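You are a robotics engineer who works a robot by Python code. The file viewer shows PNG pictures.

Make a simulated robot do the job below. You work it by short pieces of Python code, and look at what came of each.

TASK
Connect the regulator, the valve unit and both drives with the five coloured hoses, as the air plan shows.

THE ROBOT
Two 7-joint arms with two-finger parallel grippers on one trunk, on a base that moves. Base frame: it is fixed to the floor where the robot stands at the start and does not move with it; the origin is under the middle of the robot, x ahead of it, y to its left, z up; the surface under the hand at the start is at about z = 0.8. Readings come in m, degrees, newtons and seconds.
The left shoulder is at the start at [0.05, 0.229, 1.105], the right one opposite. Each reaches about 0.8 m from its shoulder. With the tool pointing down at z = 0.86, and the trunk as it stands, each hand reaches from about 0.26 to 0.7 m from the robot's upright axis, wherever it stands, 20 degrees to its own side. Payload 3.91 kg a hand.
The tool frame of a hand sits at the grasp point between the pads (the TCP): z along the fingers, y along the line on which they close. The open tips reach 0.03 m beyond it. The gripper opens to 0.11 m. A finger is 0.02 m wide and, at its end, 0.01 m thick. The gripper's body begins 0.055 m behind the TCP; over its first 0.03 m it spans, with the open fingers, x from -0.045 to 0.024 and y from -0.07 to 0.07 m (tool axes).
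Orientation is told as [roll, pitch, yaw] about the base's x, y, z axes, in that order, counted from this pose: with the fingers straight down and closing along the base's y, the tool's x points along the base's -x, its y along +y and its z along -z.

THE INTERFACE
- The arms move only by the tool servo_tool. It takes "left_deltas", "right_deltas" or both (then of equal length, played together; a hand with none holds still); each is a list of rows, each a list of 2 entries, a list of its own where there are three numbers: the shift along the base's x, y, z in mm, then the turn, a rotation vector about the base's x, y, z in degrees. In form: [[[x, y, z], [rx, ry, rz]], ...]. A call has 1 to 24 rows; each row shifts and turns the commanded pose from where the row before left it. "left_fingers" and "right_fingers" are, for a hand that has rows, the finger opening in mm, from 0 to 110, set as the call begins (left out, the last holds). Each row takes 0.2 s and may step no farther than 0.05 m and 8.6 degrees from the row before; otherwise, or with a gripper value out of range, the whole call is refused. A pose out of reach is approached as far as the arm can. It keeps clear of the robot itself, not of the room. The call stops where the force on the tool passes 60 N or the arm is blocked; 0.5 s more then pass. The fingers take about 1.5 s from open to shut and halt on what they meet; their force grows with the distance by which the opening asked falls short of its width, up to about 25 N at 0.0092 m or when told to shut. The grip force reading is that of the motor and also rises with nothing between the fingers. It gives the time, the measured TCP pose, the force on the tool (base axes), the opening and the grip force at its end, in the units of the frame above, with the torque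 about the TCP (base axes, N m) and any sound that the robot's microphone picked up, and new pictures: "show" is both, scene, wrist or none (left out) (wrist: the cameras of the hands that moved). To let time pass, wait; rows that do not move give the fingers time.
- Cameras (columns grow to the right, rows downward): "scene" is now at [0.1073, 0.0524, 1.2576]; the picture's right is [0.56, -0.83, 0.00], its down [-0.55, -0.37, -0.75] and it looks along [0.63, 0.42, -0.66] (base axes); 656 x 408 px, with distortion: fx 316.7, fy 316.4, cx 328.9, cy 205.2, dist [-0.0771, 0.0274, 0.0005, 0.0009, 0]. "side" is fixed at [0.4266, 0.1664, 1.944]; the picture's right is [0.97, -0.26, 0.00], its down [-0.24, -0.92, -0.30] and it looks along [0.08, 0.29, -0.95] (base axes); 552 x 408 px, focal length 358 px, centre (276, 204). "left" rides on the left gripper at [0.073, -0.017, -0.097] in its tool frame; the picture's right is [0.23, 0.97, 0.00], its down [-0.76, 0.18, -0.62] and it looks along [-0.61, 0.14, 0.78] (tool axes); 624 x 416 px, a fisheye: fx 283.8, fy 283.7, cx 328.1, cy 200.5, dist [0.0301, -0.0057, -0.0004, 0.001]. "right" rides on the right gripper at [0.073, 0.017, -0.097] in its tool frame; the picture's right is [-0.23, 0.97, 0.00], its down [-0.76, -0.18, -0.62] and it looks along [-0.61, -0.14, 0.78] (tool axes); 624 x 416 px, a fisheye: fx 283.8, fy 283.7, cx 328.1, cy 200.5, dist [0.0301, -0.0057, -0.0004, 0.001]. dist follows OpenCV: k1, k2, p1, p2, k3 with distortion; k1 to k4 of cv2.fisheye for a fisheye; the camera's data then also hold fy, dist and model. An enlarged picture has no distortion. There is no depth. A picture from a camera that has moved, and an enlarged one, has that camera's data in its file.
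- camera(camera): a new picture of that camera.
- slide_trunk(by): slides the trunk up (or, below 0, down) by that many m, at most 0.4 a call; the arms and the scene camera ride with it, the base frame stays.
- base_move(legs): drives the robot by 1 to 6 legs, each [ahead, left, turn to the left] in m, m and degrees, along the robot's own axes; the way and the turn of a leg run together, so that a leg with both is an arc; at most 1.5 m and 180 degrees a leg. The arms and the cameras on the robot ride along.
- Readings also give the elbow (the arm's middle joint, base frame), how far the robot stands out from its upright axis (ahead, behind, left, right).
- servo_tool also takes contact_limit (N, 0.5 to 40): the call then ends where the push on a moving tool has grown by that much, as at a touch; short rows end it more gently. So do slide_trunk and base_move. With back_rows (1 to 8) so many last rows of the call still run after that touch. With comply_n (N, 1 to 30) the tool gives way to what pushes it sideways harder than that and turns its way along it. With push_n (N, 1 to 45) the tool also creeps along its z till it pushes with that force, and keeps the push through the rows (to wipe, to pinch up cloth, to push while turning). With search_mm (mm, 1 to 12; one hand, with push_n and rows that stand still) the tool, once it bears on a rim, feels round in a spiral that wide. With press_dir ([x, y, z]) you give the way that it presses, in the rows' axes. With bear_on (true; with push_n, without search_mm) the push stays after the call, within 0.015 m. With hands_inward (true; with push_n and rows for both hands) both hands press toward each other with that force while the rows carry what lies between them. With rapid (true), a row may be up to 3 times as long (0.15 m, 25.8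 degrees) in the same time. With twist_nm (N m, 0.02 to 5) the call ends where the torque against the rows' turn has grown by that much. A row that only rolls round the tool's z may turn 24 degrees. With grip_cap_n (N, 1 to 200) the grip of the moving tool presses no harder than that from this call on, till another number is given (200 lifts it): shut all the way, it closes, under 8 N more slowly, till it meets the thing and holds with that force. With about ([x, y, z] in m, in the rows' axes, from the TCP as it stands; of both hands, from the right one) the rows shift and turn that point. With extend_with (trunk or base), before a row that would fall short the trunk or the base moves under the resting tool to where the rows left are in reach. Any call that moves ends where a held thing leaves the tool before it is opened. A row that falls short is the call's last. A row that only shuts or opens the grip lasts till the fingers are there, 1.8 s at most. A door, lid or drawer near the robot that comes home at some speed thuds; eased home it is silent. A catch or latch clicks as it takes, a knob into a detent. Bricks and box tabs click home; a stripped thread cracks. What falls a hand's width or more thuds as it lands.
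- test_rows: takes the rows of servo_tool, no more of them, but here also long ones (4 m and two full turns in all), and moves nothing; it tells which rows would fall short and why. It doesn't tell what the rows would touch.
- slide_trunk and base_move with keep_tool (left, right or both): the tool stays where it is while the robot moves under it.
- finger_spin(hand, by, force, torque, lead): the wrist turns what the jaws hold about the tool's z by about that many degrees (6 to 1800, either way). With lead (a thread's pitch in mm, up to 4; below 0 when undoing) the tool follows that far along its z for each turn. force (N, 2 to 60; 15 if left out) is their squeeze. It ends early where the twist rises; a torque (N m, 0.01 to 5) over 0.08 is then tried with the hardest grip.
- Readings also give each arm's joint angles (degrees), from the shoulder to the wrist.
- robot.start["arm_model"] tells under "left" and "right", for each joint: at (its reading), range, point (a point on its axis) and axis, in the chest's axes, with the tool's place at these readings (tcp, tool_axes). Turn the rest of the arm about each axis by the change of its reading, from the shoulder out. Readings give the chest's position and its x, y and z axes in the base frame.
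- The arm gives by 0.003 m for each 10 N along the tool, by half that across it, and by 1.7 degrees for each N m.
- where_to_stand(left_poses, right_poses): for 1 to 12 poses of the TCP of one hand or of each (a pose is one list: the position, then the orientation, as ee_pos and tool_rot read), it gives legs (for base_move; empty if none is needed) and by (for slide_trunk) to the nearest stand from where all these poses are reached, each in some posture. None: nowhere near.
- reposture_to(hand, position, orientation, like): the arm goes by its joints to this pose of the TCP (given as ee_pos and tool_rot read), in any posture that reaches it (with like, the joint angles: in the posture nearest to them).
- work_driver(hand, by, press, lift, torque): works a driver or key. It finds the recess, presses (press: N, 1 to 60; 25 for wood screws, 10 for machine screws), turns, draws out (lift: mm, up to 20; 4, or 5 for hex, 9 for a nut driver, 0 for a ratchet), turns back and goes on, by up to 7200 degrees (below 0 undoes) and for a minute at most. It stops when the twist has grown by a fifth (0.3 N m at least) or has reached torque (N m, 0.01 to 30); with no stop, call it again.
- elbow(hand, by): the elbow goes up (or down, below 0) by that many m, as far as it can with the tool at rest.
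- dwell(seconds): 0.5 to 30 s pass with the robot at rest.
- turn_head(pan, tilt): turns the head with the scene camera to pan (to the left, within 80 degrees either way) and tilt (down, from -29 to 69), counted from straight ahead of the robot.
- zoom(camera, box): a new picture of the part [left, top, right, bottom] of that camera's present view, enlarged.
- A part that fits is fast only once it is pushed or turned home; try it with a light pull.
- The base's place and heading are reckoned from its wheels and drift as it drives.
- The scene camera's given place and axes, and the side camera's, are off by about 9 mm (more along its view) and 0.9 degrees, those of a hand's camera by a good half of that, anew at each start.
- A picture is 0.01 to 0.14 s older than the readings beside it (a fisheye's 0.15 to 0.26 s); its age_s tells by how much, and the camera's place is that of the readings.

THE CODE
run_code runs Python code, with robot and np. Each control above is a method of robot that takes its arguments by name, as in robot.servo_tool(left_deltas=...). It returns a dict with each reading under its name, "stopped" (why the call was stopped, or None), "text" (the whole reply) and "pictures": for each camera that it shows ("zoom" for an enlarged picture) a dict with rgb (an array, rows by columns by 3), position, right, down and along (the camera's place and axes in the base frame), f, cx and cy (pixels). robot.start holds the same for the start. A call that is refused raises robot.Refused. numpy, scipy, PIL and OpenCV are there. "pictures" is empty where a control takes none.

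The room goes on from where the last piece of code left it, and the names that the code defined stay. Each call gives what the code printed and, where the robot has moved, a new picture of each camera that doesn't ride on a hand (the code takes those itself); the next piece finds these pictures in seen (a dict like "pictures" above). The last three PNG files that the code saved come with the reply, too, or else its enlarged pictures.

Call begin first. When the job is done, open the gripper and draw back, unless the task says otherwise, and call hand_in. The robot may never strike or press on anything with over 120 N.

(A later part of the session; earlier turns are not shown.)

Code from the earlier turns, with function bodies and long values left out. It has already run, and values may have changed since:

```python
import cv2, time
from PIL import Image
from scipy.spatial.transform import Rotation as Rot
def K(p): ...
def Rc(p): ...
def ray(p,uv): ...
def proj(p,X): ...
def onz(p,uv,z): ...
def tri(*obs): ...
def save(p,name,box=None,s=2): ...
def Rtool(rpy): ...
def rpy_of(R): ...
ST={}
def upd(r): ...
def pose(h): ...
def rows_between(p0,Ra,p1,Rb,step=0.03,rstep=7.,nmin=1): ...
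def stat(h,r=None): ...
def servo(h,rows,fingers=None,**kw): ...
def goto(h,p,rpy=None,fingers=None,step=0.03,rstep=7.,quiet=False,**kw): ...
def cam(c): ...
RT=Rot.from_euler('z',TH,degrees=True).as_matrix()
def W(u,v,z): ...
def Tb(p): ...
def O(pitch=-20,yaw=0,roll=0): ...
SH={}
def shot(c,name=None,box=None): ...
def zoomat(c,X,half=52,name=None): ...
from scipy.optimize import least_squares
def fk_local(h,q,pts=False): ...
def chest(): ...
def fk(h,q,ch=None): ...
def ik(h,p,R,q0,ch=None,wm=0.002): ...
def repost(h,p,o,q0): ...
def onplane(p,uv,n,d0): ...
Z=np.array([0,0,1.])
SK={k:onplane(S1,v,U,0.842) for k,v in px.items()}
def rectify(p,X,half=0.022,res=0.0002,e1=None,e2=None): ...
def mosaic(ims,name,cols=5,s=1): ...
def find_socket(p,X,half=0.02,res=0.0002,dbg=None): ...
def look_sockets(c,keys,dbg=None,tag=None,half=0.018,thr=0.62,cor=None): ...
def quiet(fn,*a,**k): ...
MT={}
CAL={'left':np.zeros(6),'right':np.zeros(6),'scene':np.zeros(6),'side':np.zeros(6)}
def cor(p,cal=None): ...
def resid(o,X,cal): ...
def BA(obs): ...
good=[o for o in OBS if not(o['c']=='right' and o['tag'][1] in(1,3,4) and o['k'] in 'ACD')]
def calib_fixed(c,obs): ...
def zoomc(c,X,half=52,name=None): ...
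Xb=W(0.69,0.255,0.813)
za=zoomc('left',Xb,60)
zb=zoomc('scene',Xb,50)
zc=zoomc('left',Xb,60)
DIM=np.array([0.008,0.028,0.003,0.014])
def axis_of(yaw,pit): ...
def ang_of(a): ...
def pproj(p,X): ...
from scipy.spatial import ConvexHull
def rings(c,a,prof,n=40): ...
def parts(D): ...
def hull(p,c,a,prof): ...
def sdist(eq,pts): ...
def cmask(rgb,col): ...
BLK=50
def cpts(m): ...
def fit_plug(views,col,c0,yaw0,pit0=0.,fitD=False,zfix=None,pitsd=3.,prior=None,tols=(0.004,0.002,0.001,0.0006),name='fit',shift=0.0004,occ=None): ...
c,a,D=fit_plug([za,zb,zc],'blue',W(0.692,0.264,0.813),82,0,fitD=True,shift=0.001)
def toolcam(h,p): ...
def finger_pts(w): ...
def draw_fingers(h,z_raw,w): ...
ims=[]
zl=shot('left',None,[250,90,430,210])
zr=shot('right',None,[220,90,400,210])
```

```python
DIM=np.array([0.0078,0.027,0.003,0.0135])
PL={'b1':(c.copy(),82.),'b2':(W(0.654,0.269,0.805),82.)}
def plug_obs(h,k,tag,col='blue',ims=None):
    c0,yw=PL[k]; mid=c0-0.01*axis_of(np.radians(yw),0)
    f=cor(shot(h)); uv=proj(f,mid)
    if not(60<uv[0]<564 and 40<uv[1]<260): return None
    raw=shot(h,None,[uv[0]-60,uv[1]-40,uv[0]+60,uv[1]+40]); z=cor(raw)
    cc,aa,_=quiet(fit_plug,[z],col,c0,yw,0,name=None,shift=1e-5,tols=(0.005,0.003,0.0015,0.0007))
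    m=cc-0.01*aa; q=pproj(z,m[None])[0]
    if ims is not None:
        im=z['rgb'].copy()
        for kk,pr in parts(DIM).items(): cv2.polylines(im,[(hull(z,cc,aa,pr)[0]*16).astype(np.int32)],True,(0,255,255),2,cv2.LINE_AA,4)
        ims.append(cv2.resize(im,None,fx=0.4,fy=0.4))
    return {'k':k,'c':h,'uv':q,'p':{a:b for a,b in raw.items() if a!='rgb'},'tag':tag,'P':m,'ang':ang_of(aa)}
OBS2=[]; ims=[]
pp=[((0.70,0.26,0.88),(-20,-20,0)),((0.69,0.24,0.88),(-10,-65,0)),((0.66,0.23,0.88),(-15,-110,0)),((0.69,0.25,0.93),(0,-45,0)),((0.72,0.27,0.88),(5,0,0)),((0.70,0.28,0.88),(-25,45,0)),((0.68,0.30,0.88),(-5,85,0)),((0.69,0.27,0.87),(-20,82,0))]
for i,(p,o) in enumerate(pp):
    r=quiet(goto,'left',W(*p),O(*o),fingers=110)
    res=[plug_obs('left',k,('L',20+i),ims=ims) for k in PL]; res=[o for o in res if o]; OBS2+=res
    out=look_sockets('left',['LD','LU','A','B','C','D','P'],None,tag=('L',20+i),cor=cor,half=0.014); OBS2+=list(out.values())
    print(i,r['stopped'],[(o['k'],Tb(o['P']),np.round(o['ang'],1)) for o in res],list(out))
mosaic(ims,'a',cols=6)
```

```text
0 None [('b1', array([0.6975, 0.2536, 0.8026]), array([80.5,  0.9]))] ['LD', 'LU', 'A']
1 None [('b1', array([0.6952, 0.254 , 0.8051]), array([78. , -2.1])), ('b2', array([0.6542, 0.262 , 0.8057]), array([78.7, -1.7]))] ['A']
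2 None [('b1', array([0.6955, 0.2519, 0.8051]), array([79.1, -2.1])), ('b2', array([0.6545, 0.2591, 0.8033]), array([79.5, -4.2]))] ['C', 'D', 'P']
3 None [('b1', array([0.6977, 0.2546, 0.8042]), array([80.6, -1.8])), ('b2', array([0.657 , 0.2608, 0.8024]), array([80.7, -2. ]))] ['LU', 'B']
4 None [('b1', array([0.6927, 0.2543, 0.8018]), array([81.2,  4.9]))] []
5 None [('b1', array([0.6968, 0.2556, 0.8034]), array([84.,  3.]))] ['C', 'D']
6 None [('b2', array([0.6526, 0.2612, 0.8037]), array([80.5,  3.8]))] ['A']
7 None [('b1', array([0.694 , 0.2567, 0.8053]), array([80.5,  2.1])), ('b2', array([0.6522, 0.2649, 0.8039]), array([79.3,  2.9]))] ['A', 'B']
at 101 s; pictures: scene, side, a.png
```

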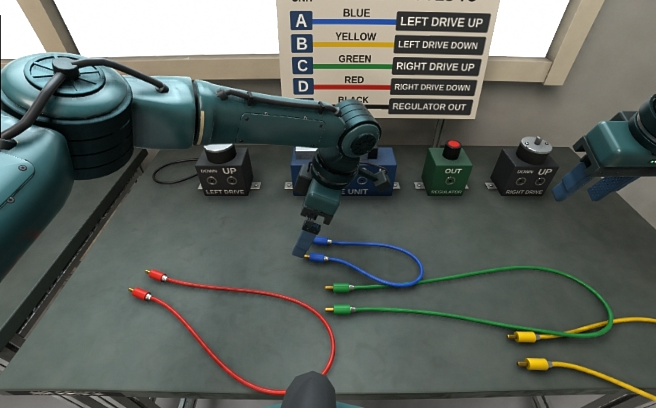

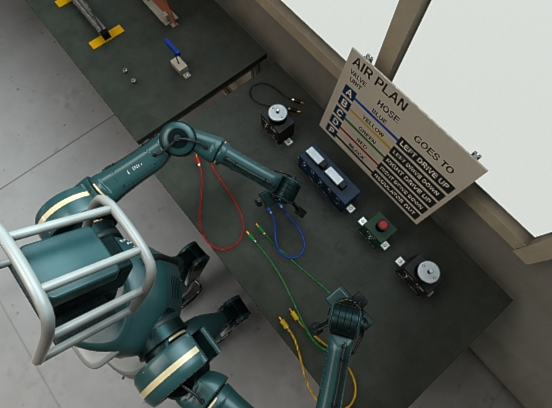

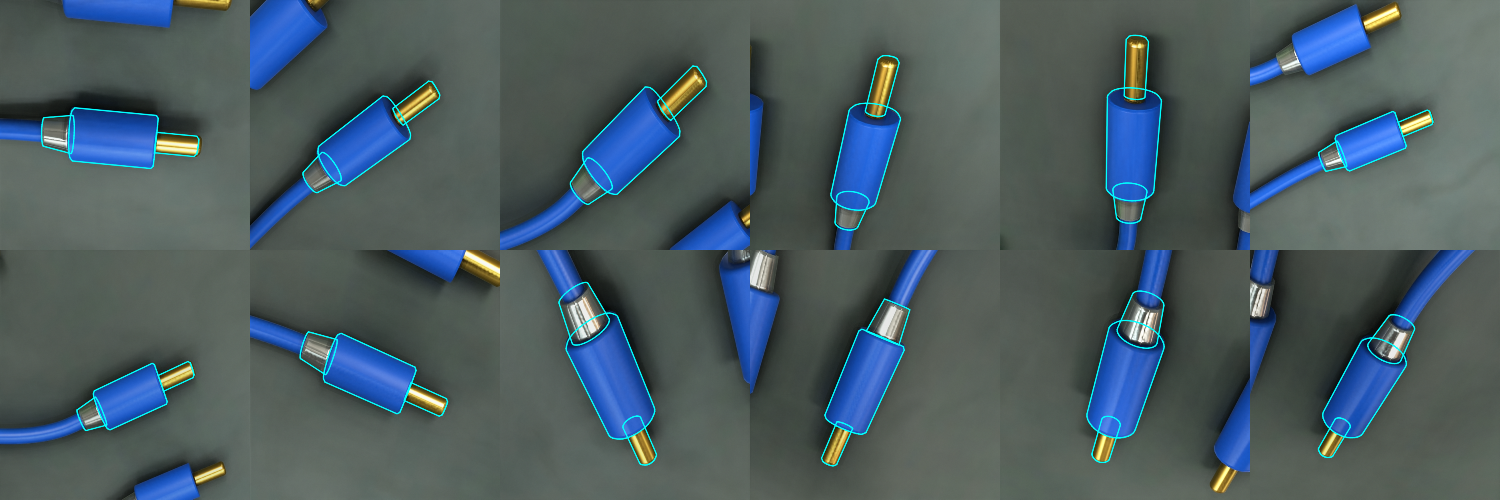

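```python
allobs=good+OBS2
PTS=dict(SK); PTS['b1']=np.mean([o['P'] for o in OBS2 if o['k']=='b1'],0); PTS['b2']=np.mean([o['P'] for o in OBS2 if o['k']=='b2'],0)
def BA2(obs,PTS):
    ks=list(PTS); tags=sorted({o['tag'] for o in obs}); n=len(ks)
    pre=[]
    for o in obs:
        p=o['p']; R=Rc(p); d=np.array([(o['uv'][0]-p['cx'])/p['f'],(o['uv'][1]-p['cy'])/p['f'],1]); pre.append((np.array(p['position']),R,d/np.linalg.norm(d),ks.index(o['k']),tags.index(o['tag']),0 if o['c']=='left' else 1))
    P0=np.array([q[0] for q in pre]); RR=np.array([q[1] for q in pre]); DD=np.array([q[2] for q in pre]); ki,ti,ci=[np.array([q[j] for q in pre]) for j in(3,4,5)]
    def rs(x):
        cal=x[:12].reshape(2,6); X=x[12:12+3*n].reshape(-1,3); nz=x[12+3*n:].reshape(-1,6)
        pos=P0+np.einsum('nij,nj->ni',RR,cal[ci,:3])+nz[ti,:3]
        e=np.einsum('nji,nj->ni',RR,X[ki]-pos); e=Rot.from_rotvec(cal[ci,3:]+nz[ti,3:]).inv().apply(e)
        e=e-DD*(e*DD).sum(1)[:,None]; return e[:,:2],nz
    def f(x):
        e,nz=rs(x); e=e.ravel()/0.0002; e=np.sign(e)*np.sqrt(4*np.log1p(e*e/4))
        return np.r_[e,(nz[:,:3]/0.0009).ravel(),(nz[:,3:]/0.0017).ravel(),x[[0,1,2,6,7,8]]/0.005,x[[3,4,5,9,10,11]]/0.01]
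    x0=np.r_[CAL['left'],CAL['right'],np.array([PTS[k] for k in ks]).ravel(),np.zeros(6*len(tags))]
    s=least_squares(f,x0,x_scale=0.001); x=s.x; e,nz=rs(x)
    print('L',x[:3]*1000,np.degrees(x[3:6]),'R',x[6:9]*1000,np.degrees(x[9:12])); print('sd',np.sqrt(np.diag(np.linalg.inv(s.jac.T@s.jac)))[:15]*1000)
    print('rms',np.sqrt((e**2).mean())*1000,'noise',nz[:,:3].std(0)*1000,np.degrees(nz[:,3:].std(0)))
    out={k:a for k,a in zip(ks,x[12:12+3*n].reshape(-1,3))}
    for k in out: print(k,Tb(out[k]))
    return x,out
x2,PT2=BA2(allobs,PTS)
quiet(goto,'left',W(0.72,0.36,0.87),O(0,0),fingers=30)
goto('left',W(0.72,0.36,0.84),O(0,0))
r=servo('left',[[[0,0,-1.5],[0,0,0]]]*14,contact_limit=2.5); stat('left'); print(r['text'])
f=shot('left'); print(Tb(toolcam('left',f)[0]))
```

```text
L [-3.3616  5.2335 -4.098 ] [-0.0108  0.4231 -0.4699] R [-3.5977 -1.0799 10.406 ] [-0.3548 -0.6462  0.3618]
sd [0.4655 0.819  0.6527 1.808  2.0564 1.7805 1.1335 1.1015 0.9362 3.1463 4.0647 2.1404 0.6783 0.826  1.0123]
rms 0.6063268879502588 noise [0.8372 0.7915 0.7534] [0.046  0.067  0.0851]
LD [0.831  0.4846 0.8472]
LU [0.8306 0.4406 0.8471]
A [0.8294 0.2821 0.8467]
B [0.8288 0.2421 0.8467]
C [0.828  0.2024 0.8469]
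D [0.8274 0.1624 0.847 ]
P [0.8269 0.1225 0.8469]
OUT [ 0.8266 -0.0286  0.8463]
RD [ 0.823  -0.1852  0.8478]
RU [ 0.8226 -0.2291  0.8478]
b1 [0.6951 0.2533 0.8026]
b2 [0.6542 0.2601 0.8004]
>> left joints allow a turn about the tool's z of: [220.0, -120.0]
left p [0.5005 0.6295 0.8402] rot [-0.1, 0.0, 25.3] F [0.0, 0.8, 0.5] T [0.02, -0.04, -0.01] w 0.03 g 0.1 q [91.3, 23.0, -107.3, 76.0, 95.4, -74.0, 52.8] stop None
>> left joints allow a turn about the tool's z of: [220.0, -120.0] | stopped in row 9 (left hand): the force on the tool changed by as much as was asked; the commanded pose now lies on the row's line, as far along as the tool got
left p [0.5001 0.6294 0.8299] rot [-0.1, -0.1, 25.3] F [0.0, 0.9, 1.2] T [0.0, 0.01, 0.0] w 0.03 g 0.0 q [90.2, 22.7, -107.4, 75.4, 94.6, -73.2, 52.8] stop stopped in row 9 (left hand): the force on the tool changed by as much as was asked; the commanded pose now lies on the row's line, as far along as the tool got
time_s: 107.1
left_ee_pos: [0.5001, 0.6294, 0.8299]
left_tool_rot: [-0.1, -0.1, 25.3]
left_contact_force: [0.0, 0.9, 1.2]
left_ft_torque: [0.0, 0.01, 0.0]
left_gripper_width: 0.03
left_grip_force: 0.0
left_joint angles: [90.2, 22.7, -107.4, 75.4, 94.6, -73.2, 52.8]
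left_elbow: [0.2365, 0.7454, 1.1041]
right_ee_pos: [0.6107, 0.1526, 1.0004]
right_tool_rot: [-0.1, -19.8, 25.1]
right_contact_force: [-0.8, -1.1, 0.1]
right_ft_torque: [-0.04, -0.07, 0.02]
right_gripper_width: 0.0445
right_grip_force: 0.0
right_joint angles: [98.7, 78.6, -86.2, 115.6, 84.9, -84.4, 36.7]
right_elbow: [0.3977, -0.128, 1.1228]
left joints allow a turn about the tool's z of: [220.0, -120.0]
trunk travel left (down, up): [-0.33, 0.173]
robot x, y, heading: [0.0592, 0.3014, 24.6]
stands out: [0.584, 0.295, 0.402, 0.591]
chest position: [0.06, 0.3017, 1.1109]
chest axes: [[0.9098, 0.415, 0.0001], [-0.415, 0.9098, 0.0], [-0.0001, 0.0, 1.0]]
head pan, tilt: [0.1, 42.0]
stopped in row 9 (left hand): the force on the tool changed by as much as was asked; the commanded pose now lies on the row's line, as far along as the tool got
[0.72   0.359  0.8304]
at 107 s; pictures: scene, side
```

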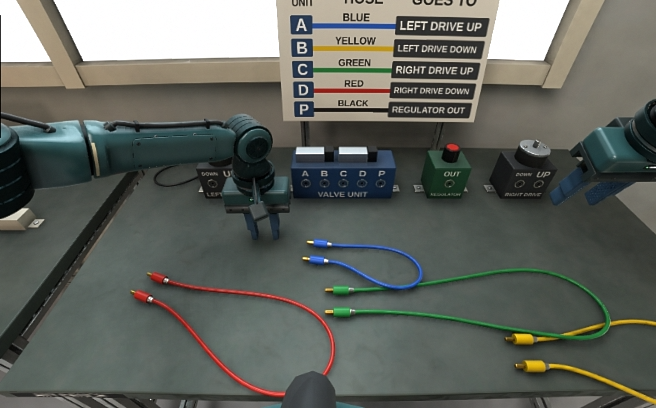

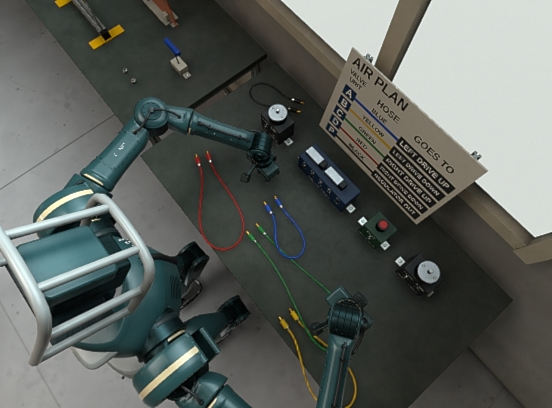

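```python
for i in range(3):
    r=quiet(servo,'left',[[[0,0,-1.0],[0,0,0]]]*10,contact_limit=4); r2=upd(robot.dwell(seconds=0.5)); print(r['stopped'],ST['left_ee_pos'],ST['left_contact_force'],Tb(toolcam('left',shot('left'))[0]))
    if r['stopped']: break
zz=zoomc('scene',pose('left')[0]-[0,0,0.02],50); save(zz,'a',s=1.5)
quiet(goto,'left',W(0.72,0.36,0.87),O(-10,0))
ks=list(PTS); tags=sorted({o['tag'] for o in allobs}); nz=x2[12+3*len(ks):].reshape(-1,6)
for o in allobs:
    if o['c']!='left': continue
    p=o['p']; n=nz[tags.index(o['tag'])]; cal=x2[:6].copy(); cal[3:]+=n[3:]
    e=resid(o,PT2[o['k']]-n[:3],cal)*1000
    if np.linalg.norm(e)>0.5: print(o['tag'],o['k'],e.round(1),((o['uv']-[p['cx'],p['cy']])/p['f']).round(2),p['f'],np.round(p['along'],2))
```

```text
stopped in row 3 (left hand): the force on the tool changed by as much as was asked; the commanded pose now lies on the row's line, as far along as the tool got [0.4986, 0.6298, 0.8306] [0.7, -0.3, 1.0] [0.7174 0.3605 0.8296]
('L', 5) P [-0.6 -0.2] [-0.82 -0.2 ] 971.9 [ 0.7   0.48 -0.53]
('L', 7) LD [0.6 0.1] [0.76 0.13] 1046.2 [ 0.9   0.21 -0.38]
('L', 8) LU [-0.1 -1.6] [ 0.54 -0.16] 1312.7 [ 0.61  0.39 -0.69]
('L', 21) A [ 1.1 -1.2] [0.74 0.06] 1073.5 [ 0.65 -0.36 -0.67]
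('L', 23) b2 [ 0.2 -0.8] [-0.03 -0.56] 1247.0 [ 0.62 -0.07 -0.78]
('L', 23) B [-1.3 -0. ] [0.26 0.14] 1555.3 [ 0.62 -0.07 -0.78]
('L', 25) C [-0.2 -2.5] [-0.92 -0.28] 821.6 [ 0.16  0.88 -0.45]
('L', 25) D [-0.  -2.7] [-1.31 -0.48] 338.7 [ 0.16  0.88 -0.45]
('L', 27) b1 [-0.2 -4.3] [ 0.04 -0.47] 1290.8 [-0.37  0.76 -0.52]
('L', 27) b2 [ 0.1 -5.5] [ 0.29 -0.39] 1206.1 [-0.37  0.76 -0.52]
at 110 s; pictures: scene, side, a.png
```

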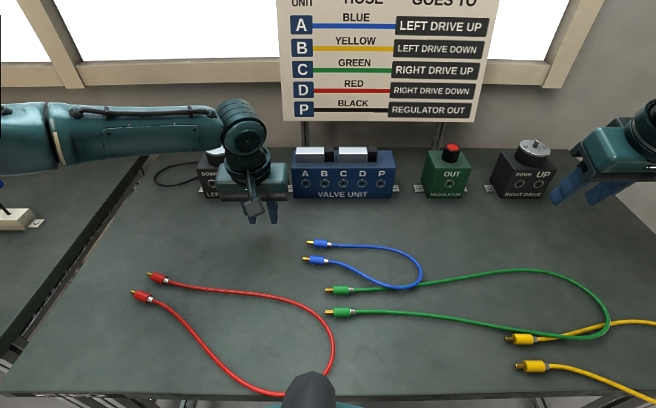

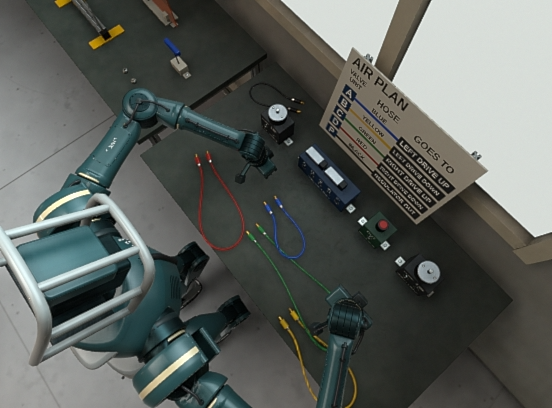

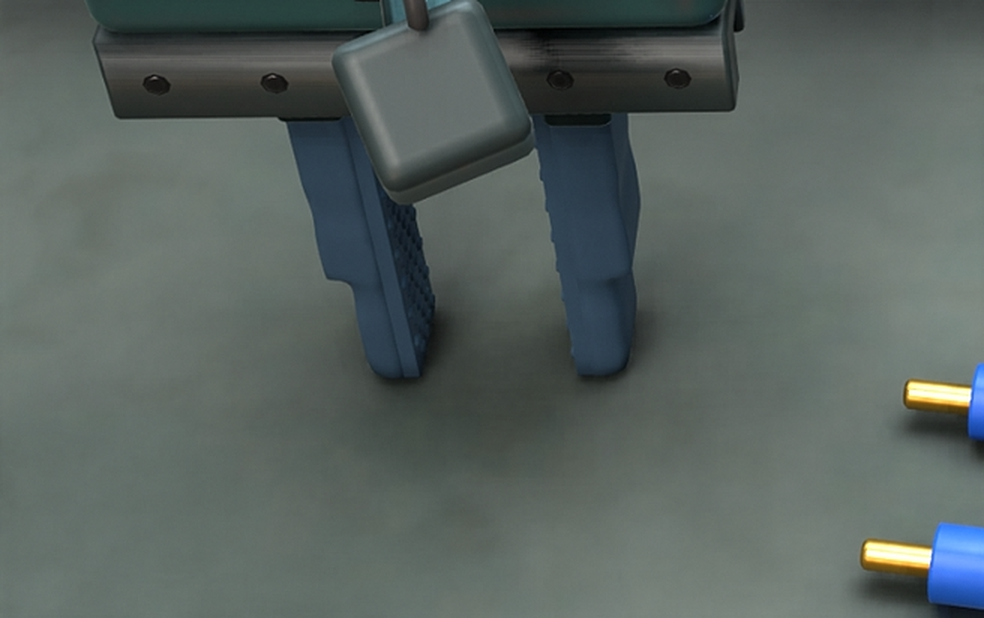

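```python
quiet(goto,'left',W(0.69,0.27,0.87),O(-20,82),fingers=110)
f=shot('left')
def warp_to(f,z):
    H,Wd=z['rgb'].shape[:2]; yy,xx=np.mgrid[:H,:Wd]; d=np.stack([(xx-z['cx'])/z['f'],(yy-z['cy'])/z['f'],np.ones_like(xx)],-1).reshape(-1,3)@Rc(z).T
    uv=proj(f,d+f['position']).reshape(H,Wd,2).astype(np.float32); return cv2.remap(f['rgb'],uv[...,0],uv[...,1],cv2.INTER_CUBIC)
ims=[]
for X_ in(PT2['b1'],SK['A'],SK['B'],W(0.58,0.22,0.808)):
    uv=proj(f,X_); z=shot('left',None,[uv[0]-52,uv[1]-35,uv[0]+52,uv[1]+35]); w=warp_to(f,z)
    g1=cv2.GaussianBlur(cv2.cvtColor(z['rgb'],cv2.COLOR_RGB2GRAY).astype(np.float32),(0,0),3); g2=cv2.cvtColor(w,cv2.COLOR_RGB2GRAY).astype(np.float32)
    M=np.eye(2,3,dtype=np.float32); cc,M=cv2.findTransformECC(g1,g2,M,cv2.MOTION_AFFINE); cen=np.array([312,312,1.])
    print(uv.round(0),{k:z[k] for k in z if k not in('rgb','tp','tR')},cc,M[:,:2].ravel(),M@cen-cen[:2]); ims.append((z['rgb']//2+w//2))
mosaic(ims,'a',cols=4,s=0.7)
```

```text
[334.  76.] {'position': array([0.5599, 0.4438, 0.9354]), 'right': array([-0.8678, -0.4911, -0.0769]), 'down': array([-0.3159,  0.4253,  0.8482]), 'along': array([-0.3837,  0.7603, -0.5241]), 'f': 1516.5, 'cx': 275.6, 'cy': 1037.8, 'age_s': 0.194, 'cam': 'left'} 0.9662702962500318 [ 1.0017  0.0034 -0.0065  0.9976] [-3.3297 -1.1903]
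[111. 155.] {'position': array([0.5599, 0.4438, 0.9354]), 'right': array([-0.8678, -0.4911, -0.0769]), 'down': array([-0.3159,  0.4253,  0.8482]), 'along': array([-0.3837,  0.7603, -0.5241]), 'f': 844.9, 'cx': 1173.1, 'cy': 504.9, 'age_s': 0.194, 'cam': 'left'} 0.9830832966684967 [1.0003 0.0005 0.0018 0.9994] [-1.7566 -1.0171]
[ 80. 107.] {'position': array([0.5599, 0.4438, 0.9354]), 'right': array([-0.8678, -0.4911, -0.0769]), 'down': array([-0.3159,  0.4253,  0.8482]), 'along': array([-0.3837,  0.7603, -0.5241]), 'f': 590.6, 'cx': 1111.4, 'cy': 622.7, 'age_s': 0.194, 'cam': 'left'} 0.9598147002299668 [ 0.9974  0.0003 -0.0018  0.9983] [-0.8107 -0.2778]
[547.  77.] {'position': array([0.5599, 0.4438, 0.9354]), 'right': array([-0.8678, -0.4911, -0.0769]), 'down': array([-0.3159,  0.4253,  0.8482]), 'along': array([-0.3837,  0.7603, -0.5241]), 'f': 682.0, 'cx': -465.7, 'cy': 754.1, 'age_s': 0.194, 'cam': 'left'} 0.8943829770334774 [ 1.0046  0.0064 -0.0045  0.9888] [-1.4979  0.4694]
at 113 s; pictures: scene, side, a.png
```

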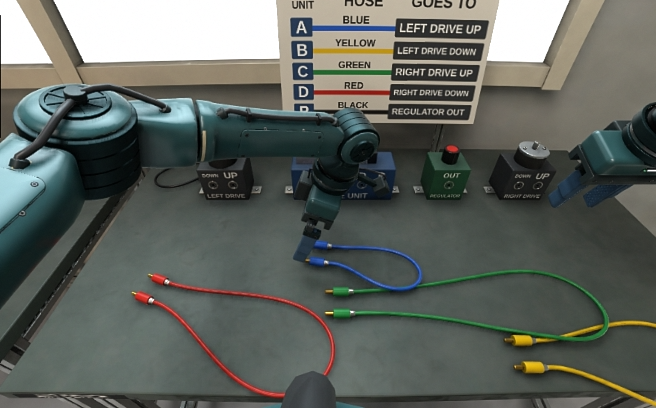

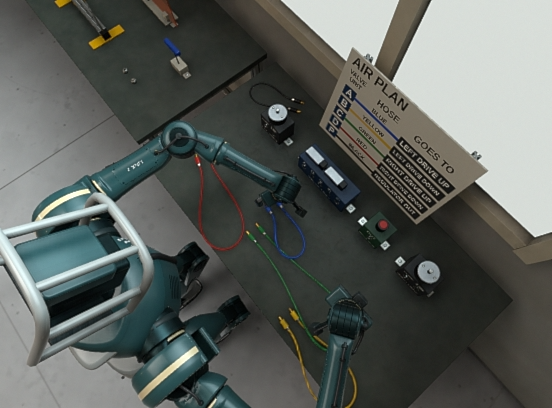

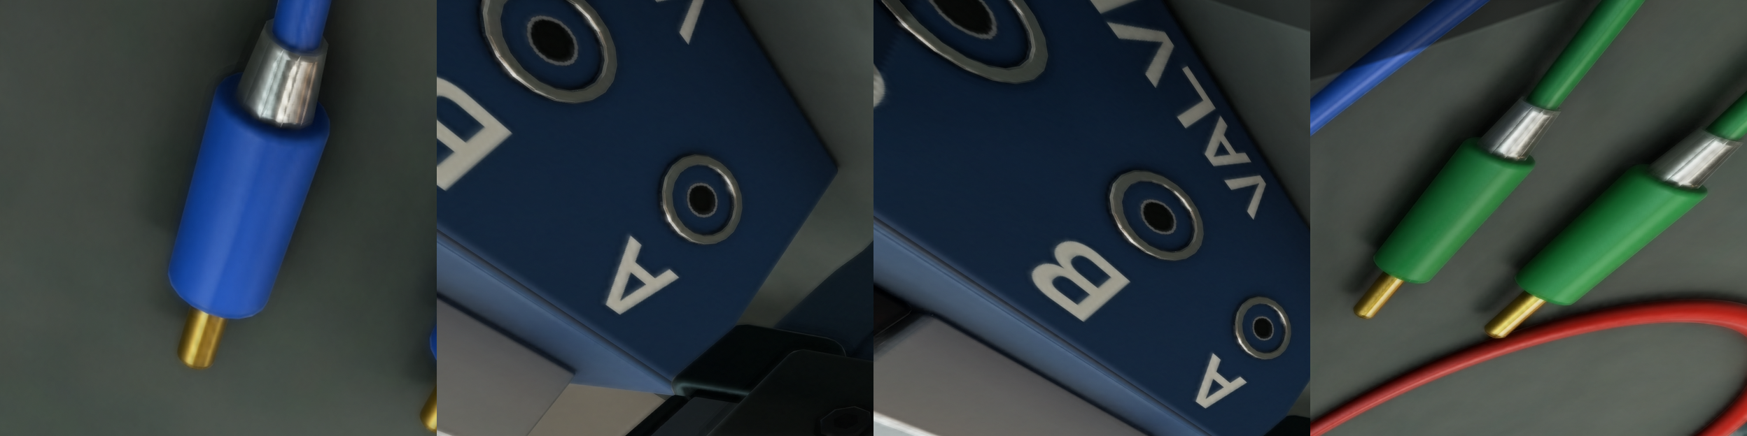

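```python
def BA3(obs,PTS,lens=True,zpl=None,sp=0.0009,sr=0.0017,show=True):
    ks=list(PTS); tags=sorted({o['tag'] for o in obs}); n=len(ks); pre=[]
    for o in obs:
        p=o['p']; R=Rc(p); pre.append((np.array(p['position']),R,np.array([(o['uv'][0]-p['cx'])/p['f'],(o['uv'][1]-p['cy'])/p['f']]),ks.index(o['k']),tags.index(o['tag']),0 if o['c']=='left' else 1))
    P0,RR,NN,ki,ti,ci=[np.array([q[j] for q in pre]) for j in range(6)]
    def rs(x):
        cal=x[:12].reshape(2,6); ln=x[12:20].reshape(2,4); X=x[20:20+3*n].reshape(-1,3); nz=x[20+3*n:].reshape(-1,6)
        N=NN*(1+ln[ci,:2])+ln[ci,2:]; DD=np.c_[N,np.ones(len(N))]; DD/=np.linalg.norm(DD,axis=1)[:,None]
        pos=P0+np.einsum('nij,nj->ni',RR,cal[ci,:3])+nz[ti,:3]
        e=np.einsum('nji,nj->ni',RR,X[ki]-pos); e=Rot.from_rotvec(cal[ci,3:]+nz[ti,3:]).inv().apply(e)
        e=e-DD*(e*DD).sum(1)[:,None]; return e[:,:2],nz,X
    def f(x):
        e,nz,X=rs(x); e=e.ravel()/0.0003
        ex=[(X[ks.index(k),2]-0.8078)/zpl for k in('b1','b2')] if zpl else []
        return np.r_[e,(nz[:,:3]/sp).ravel(),(nz[:,3:]/sr).ravel(),x[[0,1,2,6,7,8]]/0.005,x[[3,4,5,9,10,11]]/0.01,x[12:20]/(0.02 if lens else 1e-6),ex]
    x0=np.r_[CAL['left'],CAL['right'],np.zeros(8),np.array([PTS[k] for k in ks]).ravel(),np.zeros(6*len(tags))]
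    s=least_squares(f,x0,x_scale=0.001); x=s.x; e,nz,X=rs(x)
    print('L',x[:3]*1000,np.degrees(x[3:6]),'R',x[6:9]*1000,np.degrees(x[9:12]),'lens',x[12:20],'cost',s.cost)
    print('rms',np.sqrt((e**2).mean())*1000,'noise',nz[:,:3].std(0)*1000,np.degrees(nz[:,3:].std(0)))
    out=dict(zip(ks,X))
    if show:
        print({k:Tb(out[k]).round(4).tolist() for k in out})
        print([(o['tag'],o['k'],(a*1000).round(1).tolist()) for o,a in zip(obs,e) if np.linalg.norm(a)>0.0006])
    return x,out,dict(zip(tags,nz))
_=BA3(allobs,PTS,False); _=BA3(allobs,PTS,True); x3,PT3,nz3=BA3(allobs,PTS,False,None,0.005,0.01)
for t in nz3: print(t,Tb(nz3[t][:3]*1000).round(1),np.degrees(nz3[t][3:]).round(2))
```

```text
L [-2.8327  4.5021 -3.602 ] [-0.0876  0.3836 -0.6554] R [-2.6065 -1.1822  9.8326] [-0.4026 -0.5995  0.3727] lens [ 0. -0. -0. -0.  0. -0.  0.  0.] cost 165.7603406072061
rms 0.2771652624302137 noise [0.7174 0.7204 0.7716] [0.0489 0.0862 0.1472]
{'LD': [0.8318, 0.4851, 0.8458], 'LU': [0.8314, 0.441, 0.8459], 'A': [0.8295, 0.2822, 0.8463], 'B': [0.8291, 0.2424, 0.8463], 'C': [0.8271, 0.2034, 0.8476], 'D': [0.8264, 0.1638, 0.8478], 'P': [0.8261, 0.1239, 0.8476], 'OUT': [0.8263, -0.0272, 0.8467], 'RD': [0.8231, -0.1841, 0.848], 'RU': [0.8228, -0.2282, 0.8479], 'b1': [0.6944, 0.2537, 0.8043], 'b2': [0.6541, 0.2607, 0.8042]}
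[(('L', 6), 'C', [0.5, 0.4]), (('L', 8), 'LU', [-0.2, -0.6]), (('L', 21), 'b2', [-0.3, 0.6]), (('L', 21), 'A', [0.8, -0.6]), (('L', 23), 'b2', [0.6, -0.5]), (('L', 23), 'B', [-0.8, 0.1]), (('L', 25), 'b1', [0.3, 1.1]), (('L', 25), 'C', [-0.4, -0.6]), (('L', 25), 'D', [-0.5, -0.7]), (('L', 26), 'A', [-0.2, -0.6]), (('L', 27), 'b1', [-0.0, -1.0]), (('L', 27), 'b2', [-0.0, -0.6]), (('L', 27), 'A', [0.6, 0.6]), (('L', 27), 'B', [0.3, 0.9])]
L [-1.8598  4.8462 -5.0896] [-1.3593  0.2621 -0.5807] R [-2.971  -3.0551  9.8395] [-0.2285 -0.6592  0.2748] lens [-0.0032 -0.0067 -0.0029 -0.0243 -0.0014 -0.0167  0.0044  0.0095] cost 151.07963359633408
rms 0.25999810613341706 noise [0.7005 0.7124 0.7157] [0.0439 0.0802 0.1371]
{'LD': [0.8319, 0.485, 0.8459], 'LU': [0.8314, 0.4408, 0.846], 'A': [0.8295, 0.2821, 0.8463], 'B': [0.8289, 0.2424, 0.8463], 'C': [0.8268, 0.2034, 0.8477], 'D': [0.8259, 0.1641, 0.848], 'P': [0.8256, 0.1244, 0.8478], 'OUT': [0.8264, -0.0266, 0.8467], 'RD': [0.824, -0.1841, 0.8472], 'RU': [0.8237, -0.2283, 0.8472], 'b1': [0.6941, 0.2537, 0.8058], 'b2': [0.6544, 0.2606, 0.8059]}
[(('L', 8), 'LU', [-0.1, -0.7]), (('L', 21), 'b2', [-0.3, 0.6]), (('L', 21), 'A', [0.7, -0.6]), (('L', 23), 'b2', [0.5, -0.6]), (('L', 23), 'B', [-0.9, 0.2]), (('L', 25), 'b1', [0.3, 1.1]), (('L', 25), 'C', [-0.4, -0.6]), (('L', 25), 'D', [-0.5, -0.7]), (('L', 26), 'A', [-0.2, -0.6]), (('L', 27), 'b1', [-0.0, -0.9]), (('L', 27), 'A', [0.7, 0.5]), (('L', 27), 'B', [0.2, 0.8])]
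L [-1.7603  4.207  -2.8521] [ 0.0826  0.0494 -0.4047] R [-2.964  -1.2471  9.2602] [-0.0963 -0.4078  0.1685] lens [ 0. -0.  0. -0. -0. -0.  0.  0.] cost 18.99931104361689
rms 0.0583539014044453 noise [1.24   0.8751 1.0092] [0.0966 0.2784 0.382 ]
{'LD': [0.8327, 0.4845, 0.8452], 'LU': [0.832, 0.4403, 0.8452], 'A': [0.8287, 0.2821, 0.8457], 'B': [0.828, 0.2422, 0.8457], 'C': [0.8268, 0.2026, 0.846], 'D': [0.8256, 0.1632, 0.8463], 'P': [0.8248, 0.1236, 0.8464], 'OUT': [0.8252, -0.0272, 0.8457], 'RD': [0.823, -0.1833, 0.847], 'RU': [0.8229, -0.2274, 0.8469], 'b1': [0.6937, 0.2542, 0.8037], 'b2': [0.6533, 0.261, 0.8024]}
[]
('L', 0) [ 0.7 -0.9 -0.1] [ 0.01 -0.06 -0.08]
('L', 1) [ 1.1 -0.1 -0.6] [0.01 0.02 0.07]
('L', 2) [1.  0.  1.6] [ 0.03 -0.04 -0.17]
('L', 3) [-0.1 -0.4 -0.2] [-0.04  0.12  0.14]
('L', 4) [ 0.6 -0.3  0.8] [-0.   -0.08  0.14]
('L', 5) [0.2 1.7 2. ] [-0.04 -0.41  0.18]
('L', 6) [ 0.4  1.6 -0.8] [-0.   -0.22  0.27]
('L', 7) [-0.8 -0.6  1.4] [-0.19  0.44 -0.08]
('L', 8) [ 0.  -0.6 -0.3] [ 0.03 -0.21 -0.38]
('L', 9) [-0.7  0.7  0.5] [ 0.   -0.28 -0.2 ]
('L', 20) [-2.1  0.   1. ] [-0.01  0.3  -0.08]
('L', 21) [-1.2  0.1  1. ] [-0.16  0.45 -0.79]
('L', 22) [-2.1  1.6  0.7] [ 0.02  0.54 -0.32]
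('L', 23) [-1.5  0.1  0. ] [ 0.13 -0.4   0.62]
('L', 24) [2.3 0.4 0.4] [-0.1  -0.   -0.01]
('L', 25) [-2.1 -0.  -0.2] [ 0.14 -0.63  1.11]
('L', 26) [-0.2  0.1 -0.4] [-0.08 -0.14  0.31]
('L', 27) [-0.5  0.8 -2.1] [ 0.32  0.65 -1.13]
('R', 0) [ 0.3  0.5 -0. ] [0.   0.03 0.07]
('R', 1) [-0.1  1.2 -0.1] [0.01 0.06 0.  ]
('R', 2) [ 1.3 -1.1 -0.6] [-0.04  0.11 -0.1 ]
('R', 3) [0.2 0.2 1.9] [-0.12 -0.06 -0.02]
('R', 4) [ 1.   0.2 -1. ] [ 0.03  0.03 -0.05]
('R', 5) [ 0.2 -1.5 -1.8] [ 0.06  0.01 -0.06]
('R', 6) [ 0.  -1.1 -1.1] [ 0.04 -0.11  0.22]
('R', 7) [ 2.1 -2.9 -1.4] [-0.06 -0.1  -0.08]
('R', 8) [ 1.7  0.3 -0.4] [-0.11 -0.18  0.24]
('R', 9) [-1.9 -0.7 -0.5] [ 0.09 -0.03 -0.13]
('R', 10) [0.2 0.5 0.2] [-0.01 -0.17  0.06]
at 113 s; pictures: none, as the robot has not moved
```

```python
CAL['left']=np.r_[np.array([-2.6,4.5,-3.6])/1000,np.radians([0.0,0.3,-0.5])]
CAL['right']=np.r_[np.array([-2.9,-1.3,9.6])/1000,np.radians([-0.25,-0.5,0.3])]
for k in SK: SK[k]=PT3[k].copy()
quiet(goto,'left',W(0.72,0.26,0.89),O(-20,0))
z=zoomc('left',SK['B']-[0,0,0.015],75)
dbg=[]; q,v,dia,P=find_socket(z,SK['B'],0.012,dbg=dbg)
im=rectify(z,P-[0,0,0.015],0.055,0.0001)
for mm in range(-50,55,5): cv2.line(im,(540,550-150-mm*10),(560,550-150-mm*10),(255,255,0),1); cv2.putText(im,str(mm),(563,555-150-mm*10),0,0.4,(255,255,0))
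Image.fromarray(im).save('a.png'); print(Tb(P),v,dia)
```

```text
[0.828  0.2408 0.8468] 0.8105804324150085 0.006874783771186498
at 116 s; pictures: scene, side, a.png
```

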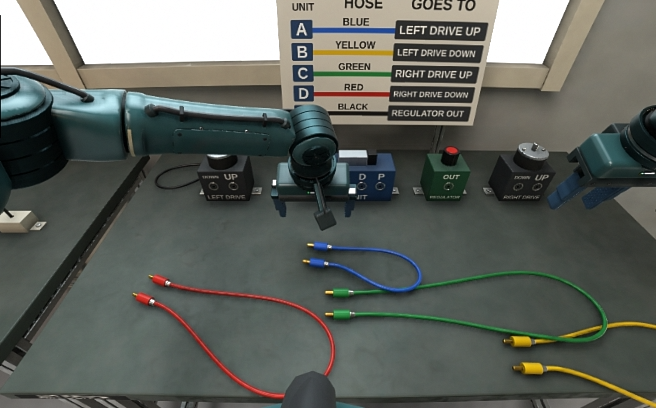

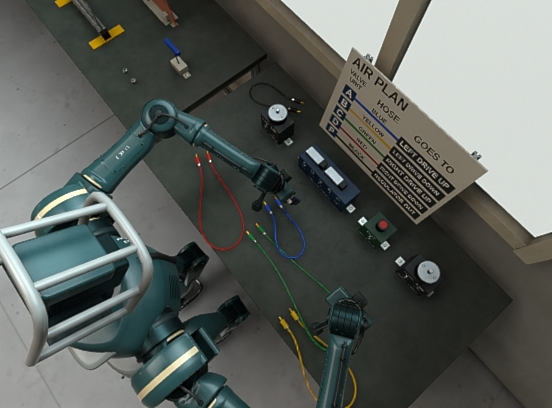

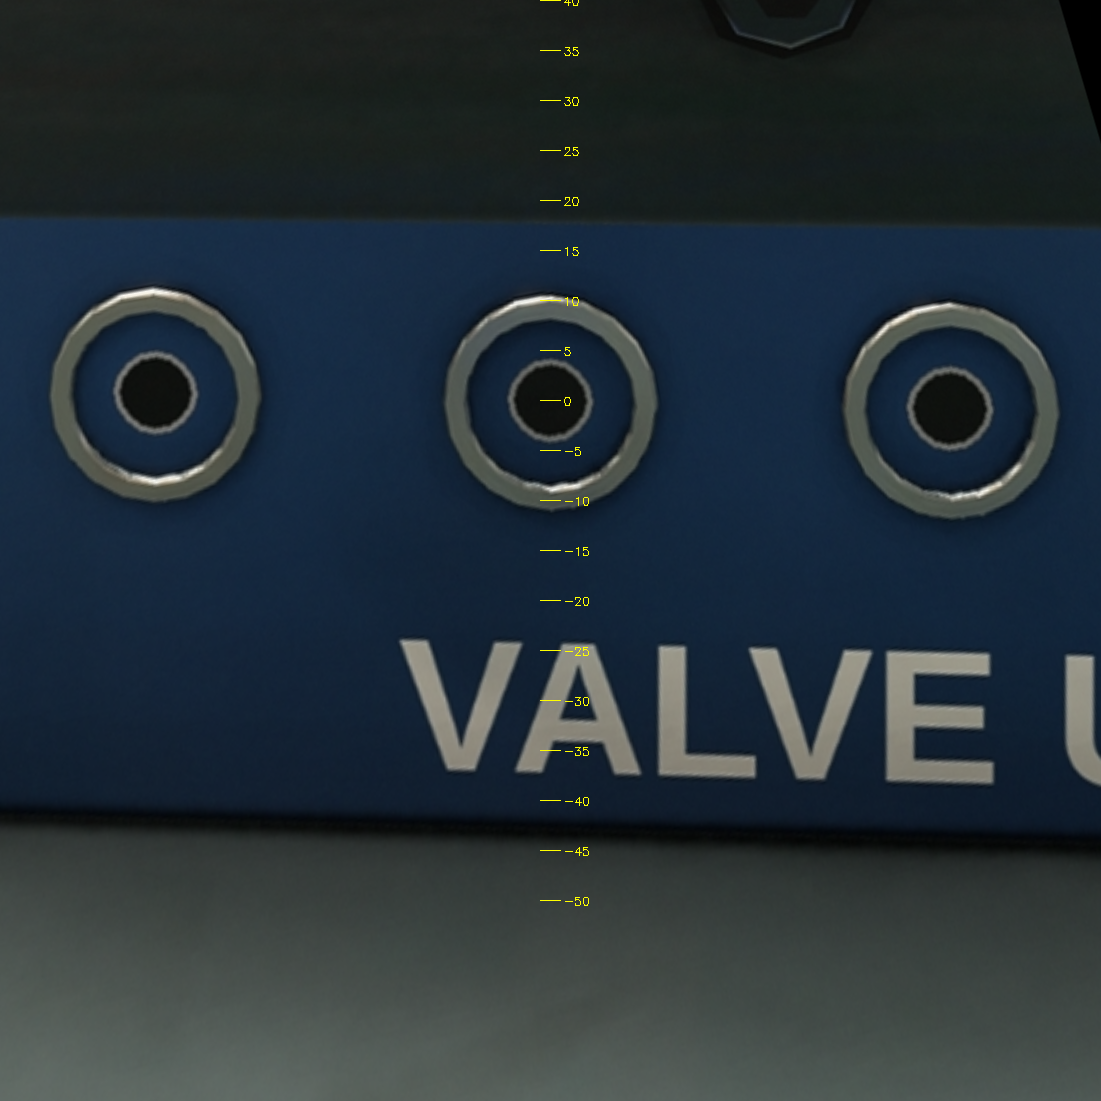

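```python
MT['left']=(np.array([0.073,-0.0172,-0.097]),MT['left'][1]); MT['right']=(np.array([0.073,0.0172,-0.097]),MT['right'][1])
def zoomc(c,X,half=52,name=None):
    f=cor(shot(c)); uv=proj(f,X); H,Wd=f['rgb'].shape[:2]
    hx=half; hy=half*H/Wd
    cx=np.clip(uv[0],hx,Wd-hx); cy=np.clip(uv[1],hy,H-hy)
    raw=shot(c,None,[cx-hx,cy-hy,cx+hx,cy+hy])
    if c in MT: raw['ip'],raw['iR']=toolcam(c,raw)
    p=cor(raw)
    if name: SH[name]=p
    return p
PIT=-17.; ZT=0.800; RP=0.0078
def grasp_pose(c,yaw,pit=None,margin=0.005):
    pit=PIT if pit is None else pit; s,co=np.sin(np.radians(-pit)),np.cos(np.radians(-pit)); a=axis_of(np.radians(yaw),0)
    p=c-a*(margin+0.03*s+0.01*co); p[2]=ZT+0.03*co+0.01*s+0.001
    return p,O(pit,yaw)
def rel(h,d,rv=(0,0,0),fingers=None,step=0.02,rstep=6.,**kw):
    d=np.array(d,float); rv=np.array(rv,float); n=int(max(1,np.ceil(np.linalg.norm(d)/step-1e-9),np.ceil(np.linalg.norm(rv)/rstep-1e-9)))
    assert n<=24
    return servo(h,[[(d*1000/n).tolist(),(rv/n).tolist()]]*n,fingers,**kw)
def hover_align(h,col,c,yaw,up=0.03,pit=None,opening=30,n=2,zfix=(0.8065,0.002),margin=0.005):
    p,o=grasp_pose(c,yaw,pit,margin); r=goto(h,p+[0,0,up],o,fingers=opening,quiet=True)
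    if r['stopped']: return c,yaw
    for i in range(n):
        z=zoomc(h,c-0.008*axis_of(np.radians(yaw),0),62)
        c,a,_=fit_plug([z],col,c,yaw,0,shift=1e-5,zfix=zfix,pitsd=2.,tols=(0.006,0.003,0.0015,0.0007),name='fit'); yaw=ang_of(a)[0]
        p,o=grasp_pose(c,yaw,pit,margin); d=p+[0,0,up]-z['ip']; rv=Rot.from_matrix(Rtool(o)@z['iR'].T).as_rotvec(degrees=True)
        print('corr',Tb(d)*1000,rv)
        if np.linalg.norm(d[:2])<0.0008 and np.linalg.norm(rv)<1.2: break
        quiet(rel,h,d,rv)
    stat(h); return c,yaw
quiet(goto,'left',W(0.69,0.26,0.89),O(-17,60),fingers=30)
cb,yb=hover_align('left','blue',W(0.6955,0.264,0.806),80.5)
save(shot('left'),'a')
```

```text
>> left joints allow a turn about the tool's z of: [310.0, -20.0]
plug face [0.6973 0.2672 0.8038] yaw,pitch 80.7 1.5 D [ 7.8 27.   3.  13.5] shifts [ 0. -0.] n [(200, 51)]
corr [ 0.91    4.0119 -1.2545] [-0.0105 -0.0977  0.2482]
plug face [0.6949 0.2674 0.8021] yaw,pitch 81.1 1.3 D [ 7.8 27.   3.  13.5] shifts [ 0. -0.] n [(210, 53)]
corr [-0.3465  0.7482  1.2303] [ 0.0061 -0.0088  0.2036]
left p [0.5235 0.5151 0.8624] rot [0.1, -17.0, 105.8] F [-0.9, 0.0, -0.2] T [0.02, -0.03, -0.02] w 0.0302 g 0.1 q [92.3, -1.4, -106.4, 65.0, 89.9, -90.4, 147.3] stop None
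at 121 s; pictures: scene, side, fit.png, a.png
```

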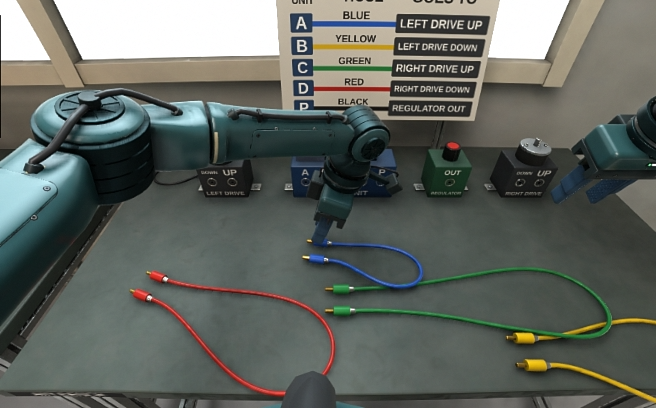

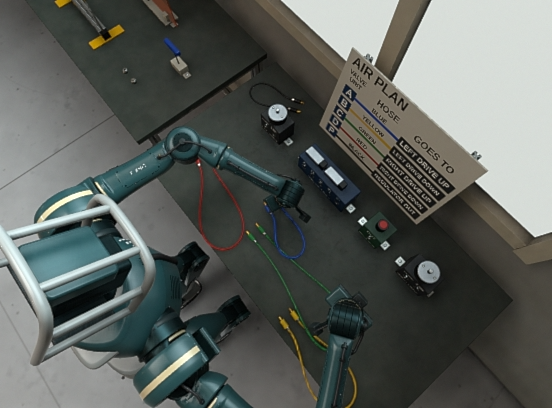

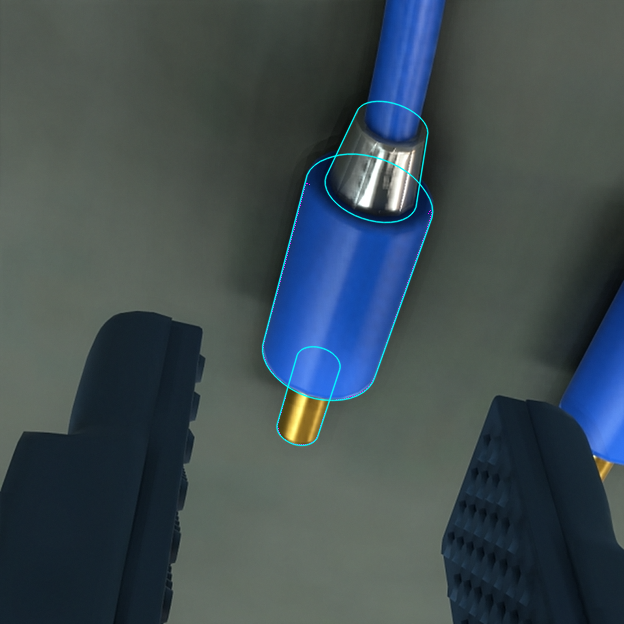

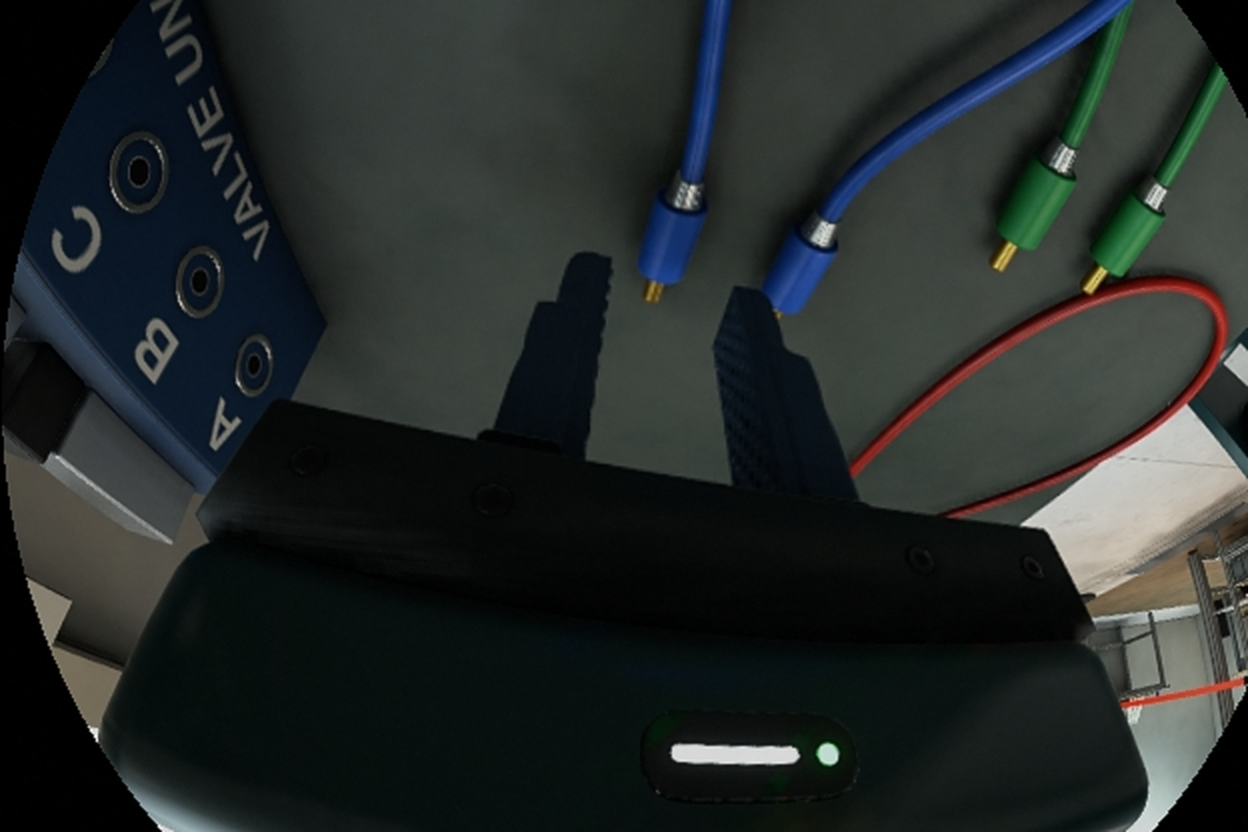

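```python
DIM=np.array([0.0075,0.026,0.0029,0.013])
cb,yb=hover_align('left','blue',cb,yb,zfix=(0.8075,0.001))
def descend(h,up=0.03):
    r=quiet(rel,h,[0,0,-(up-0.008)],step=0.006,contact_limit=5)
    if not r['stopped']: r=quiet(rel,h,[0,0,-0.012],step=0.001,contact_limit=3)
    print('touch' if r['stopped'] else 'no touch',ST[h+'_ee_pos'][2],ST[h+'_contact_force'])
    quiet(rel,h,[0,0,0.001]); stat(h)
descend('left')
z1=zoomc('left',cb,62); z2=zoomc('scene',cb,50); mosaic([z1['rgb'],z2['rgb']],'a')
```

```text
>> left joints allow a turn about the tool's z of: [320.0, -20.0]
plug face [0.6958 0.2621 0.8073] yaw,pitch 80.5 1.5 D [ 7.5 26.   2.9 13. ] shifts [ 0. -0.] n [(211, 55)]
corr [-0.0295 -4.8087 -0.4789] [-0.0323 -0.073  -0.3593]
plug face [0.6945 0.2639 0.8085] yaw,pitch 80.6 1.3 D [ 7.5 26.   2.9 13. ] shifts [-0.  0.] n [(201, 51)]
corr [ 0.2609  0.8656 -1.0665] [ 0.0082 -0.1526 -0.3343]
left p [0.5237 0.5101 0.8602] rot [-0.3, -17.2, 105.5] F [0.2, -0.1, 0.3] T [0.0, 0.0, 0.0] w 0.0302 g 0.0 q [92.1, -2.1, -106.5, 64.7, 89.4, -90.2, 147.4] stop None
touch 0.8318 [0.3, 0.1, 0.3]
left p [0.5236 0.5109 0.8335] rot [-0.3, -17.2, 105.5] F [0.0, -0.1, -0.4] T [-0.02, -0.02, -0.01] w 0.0304 g 0.1 q [88.9, -2.7, -107.5, 63.1, 87.3, -88.1, 147.4] stop None
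at 127 s; pictures: scene, side, fit.png, a.png
```

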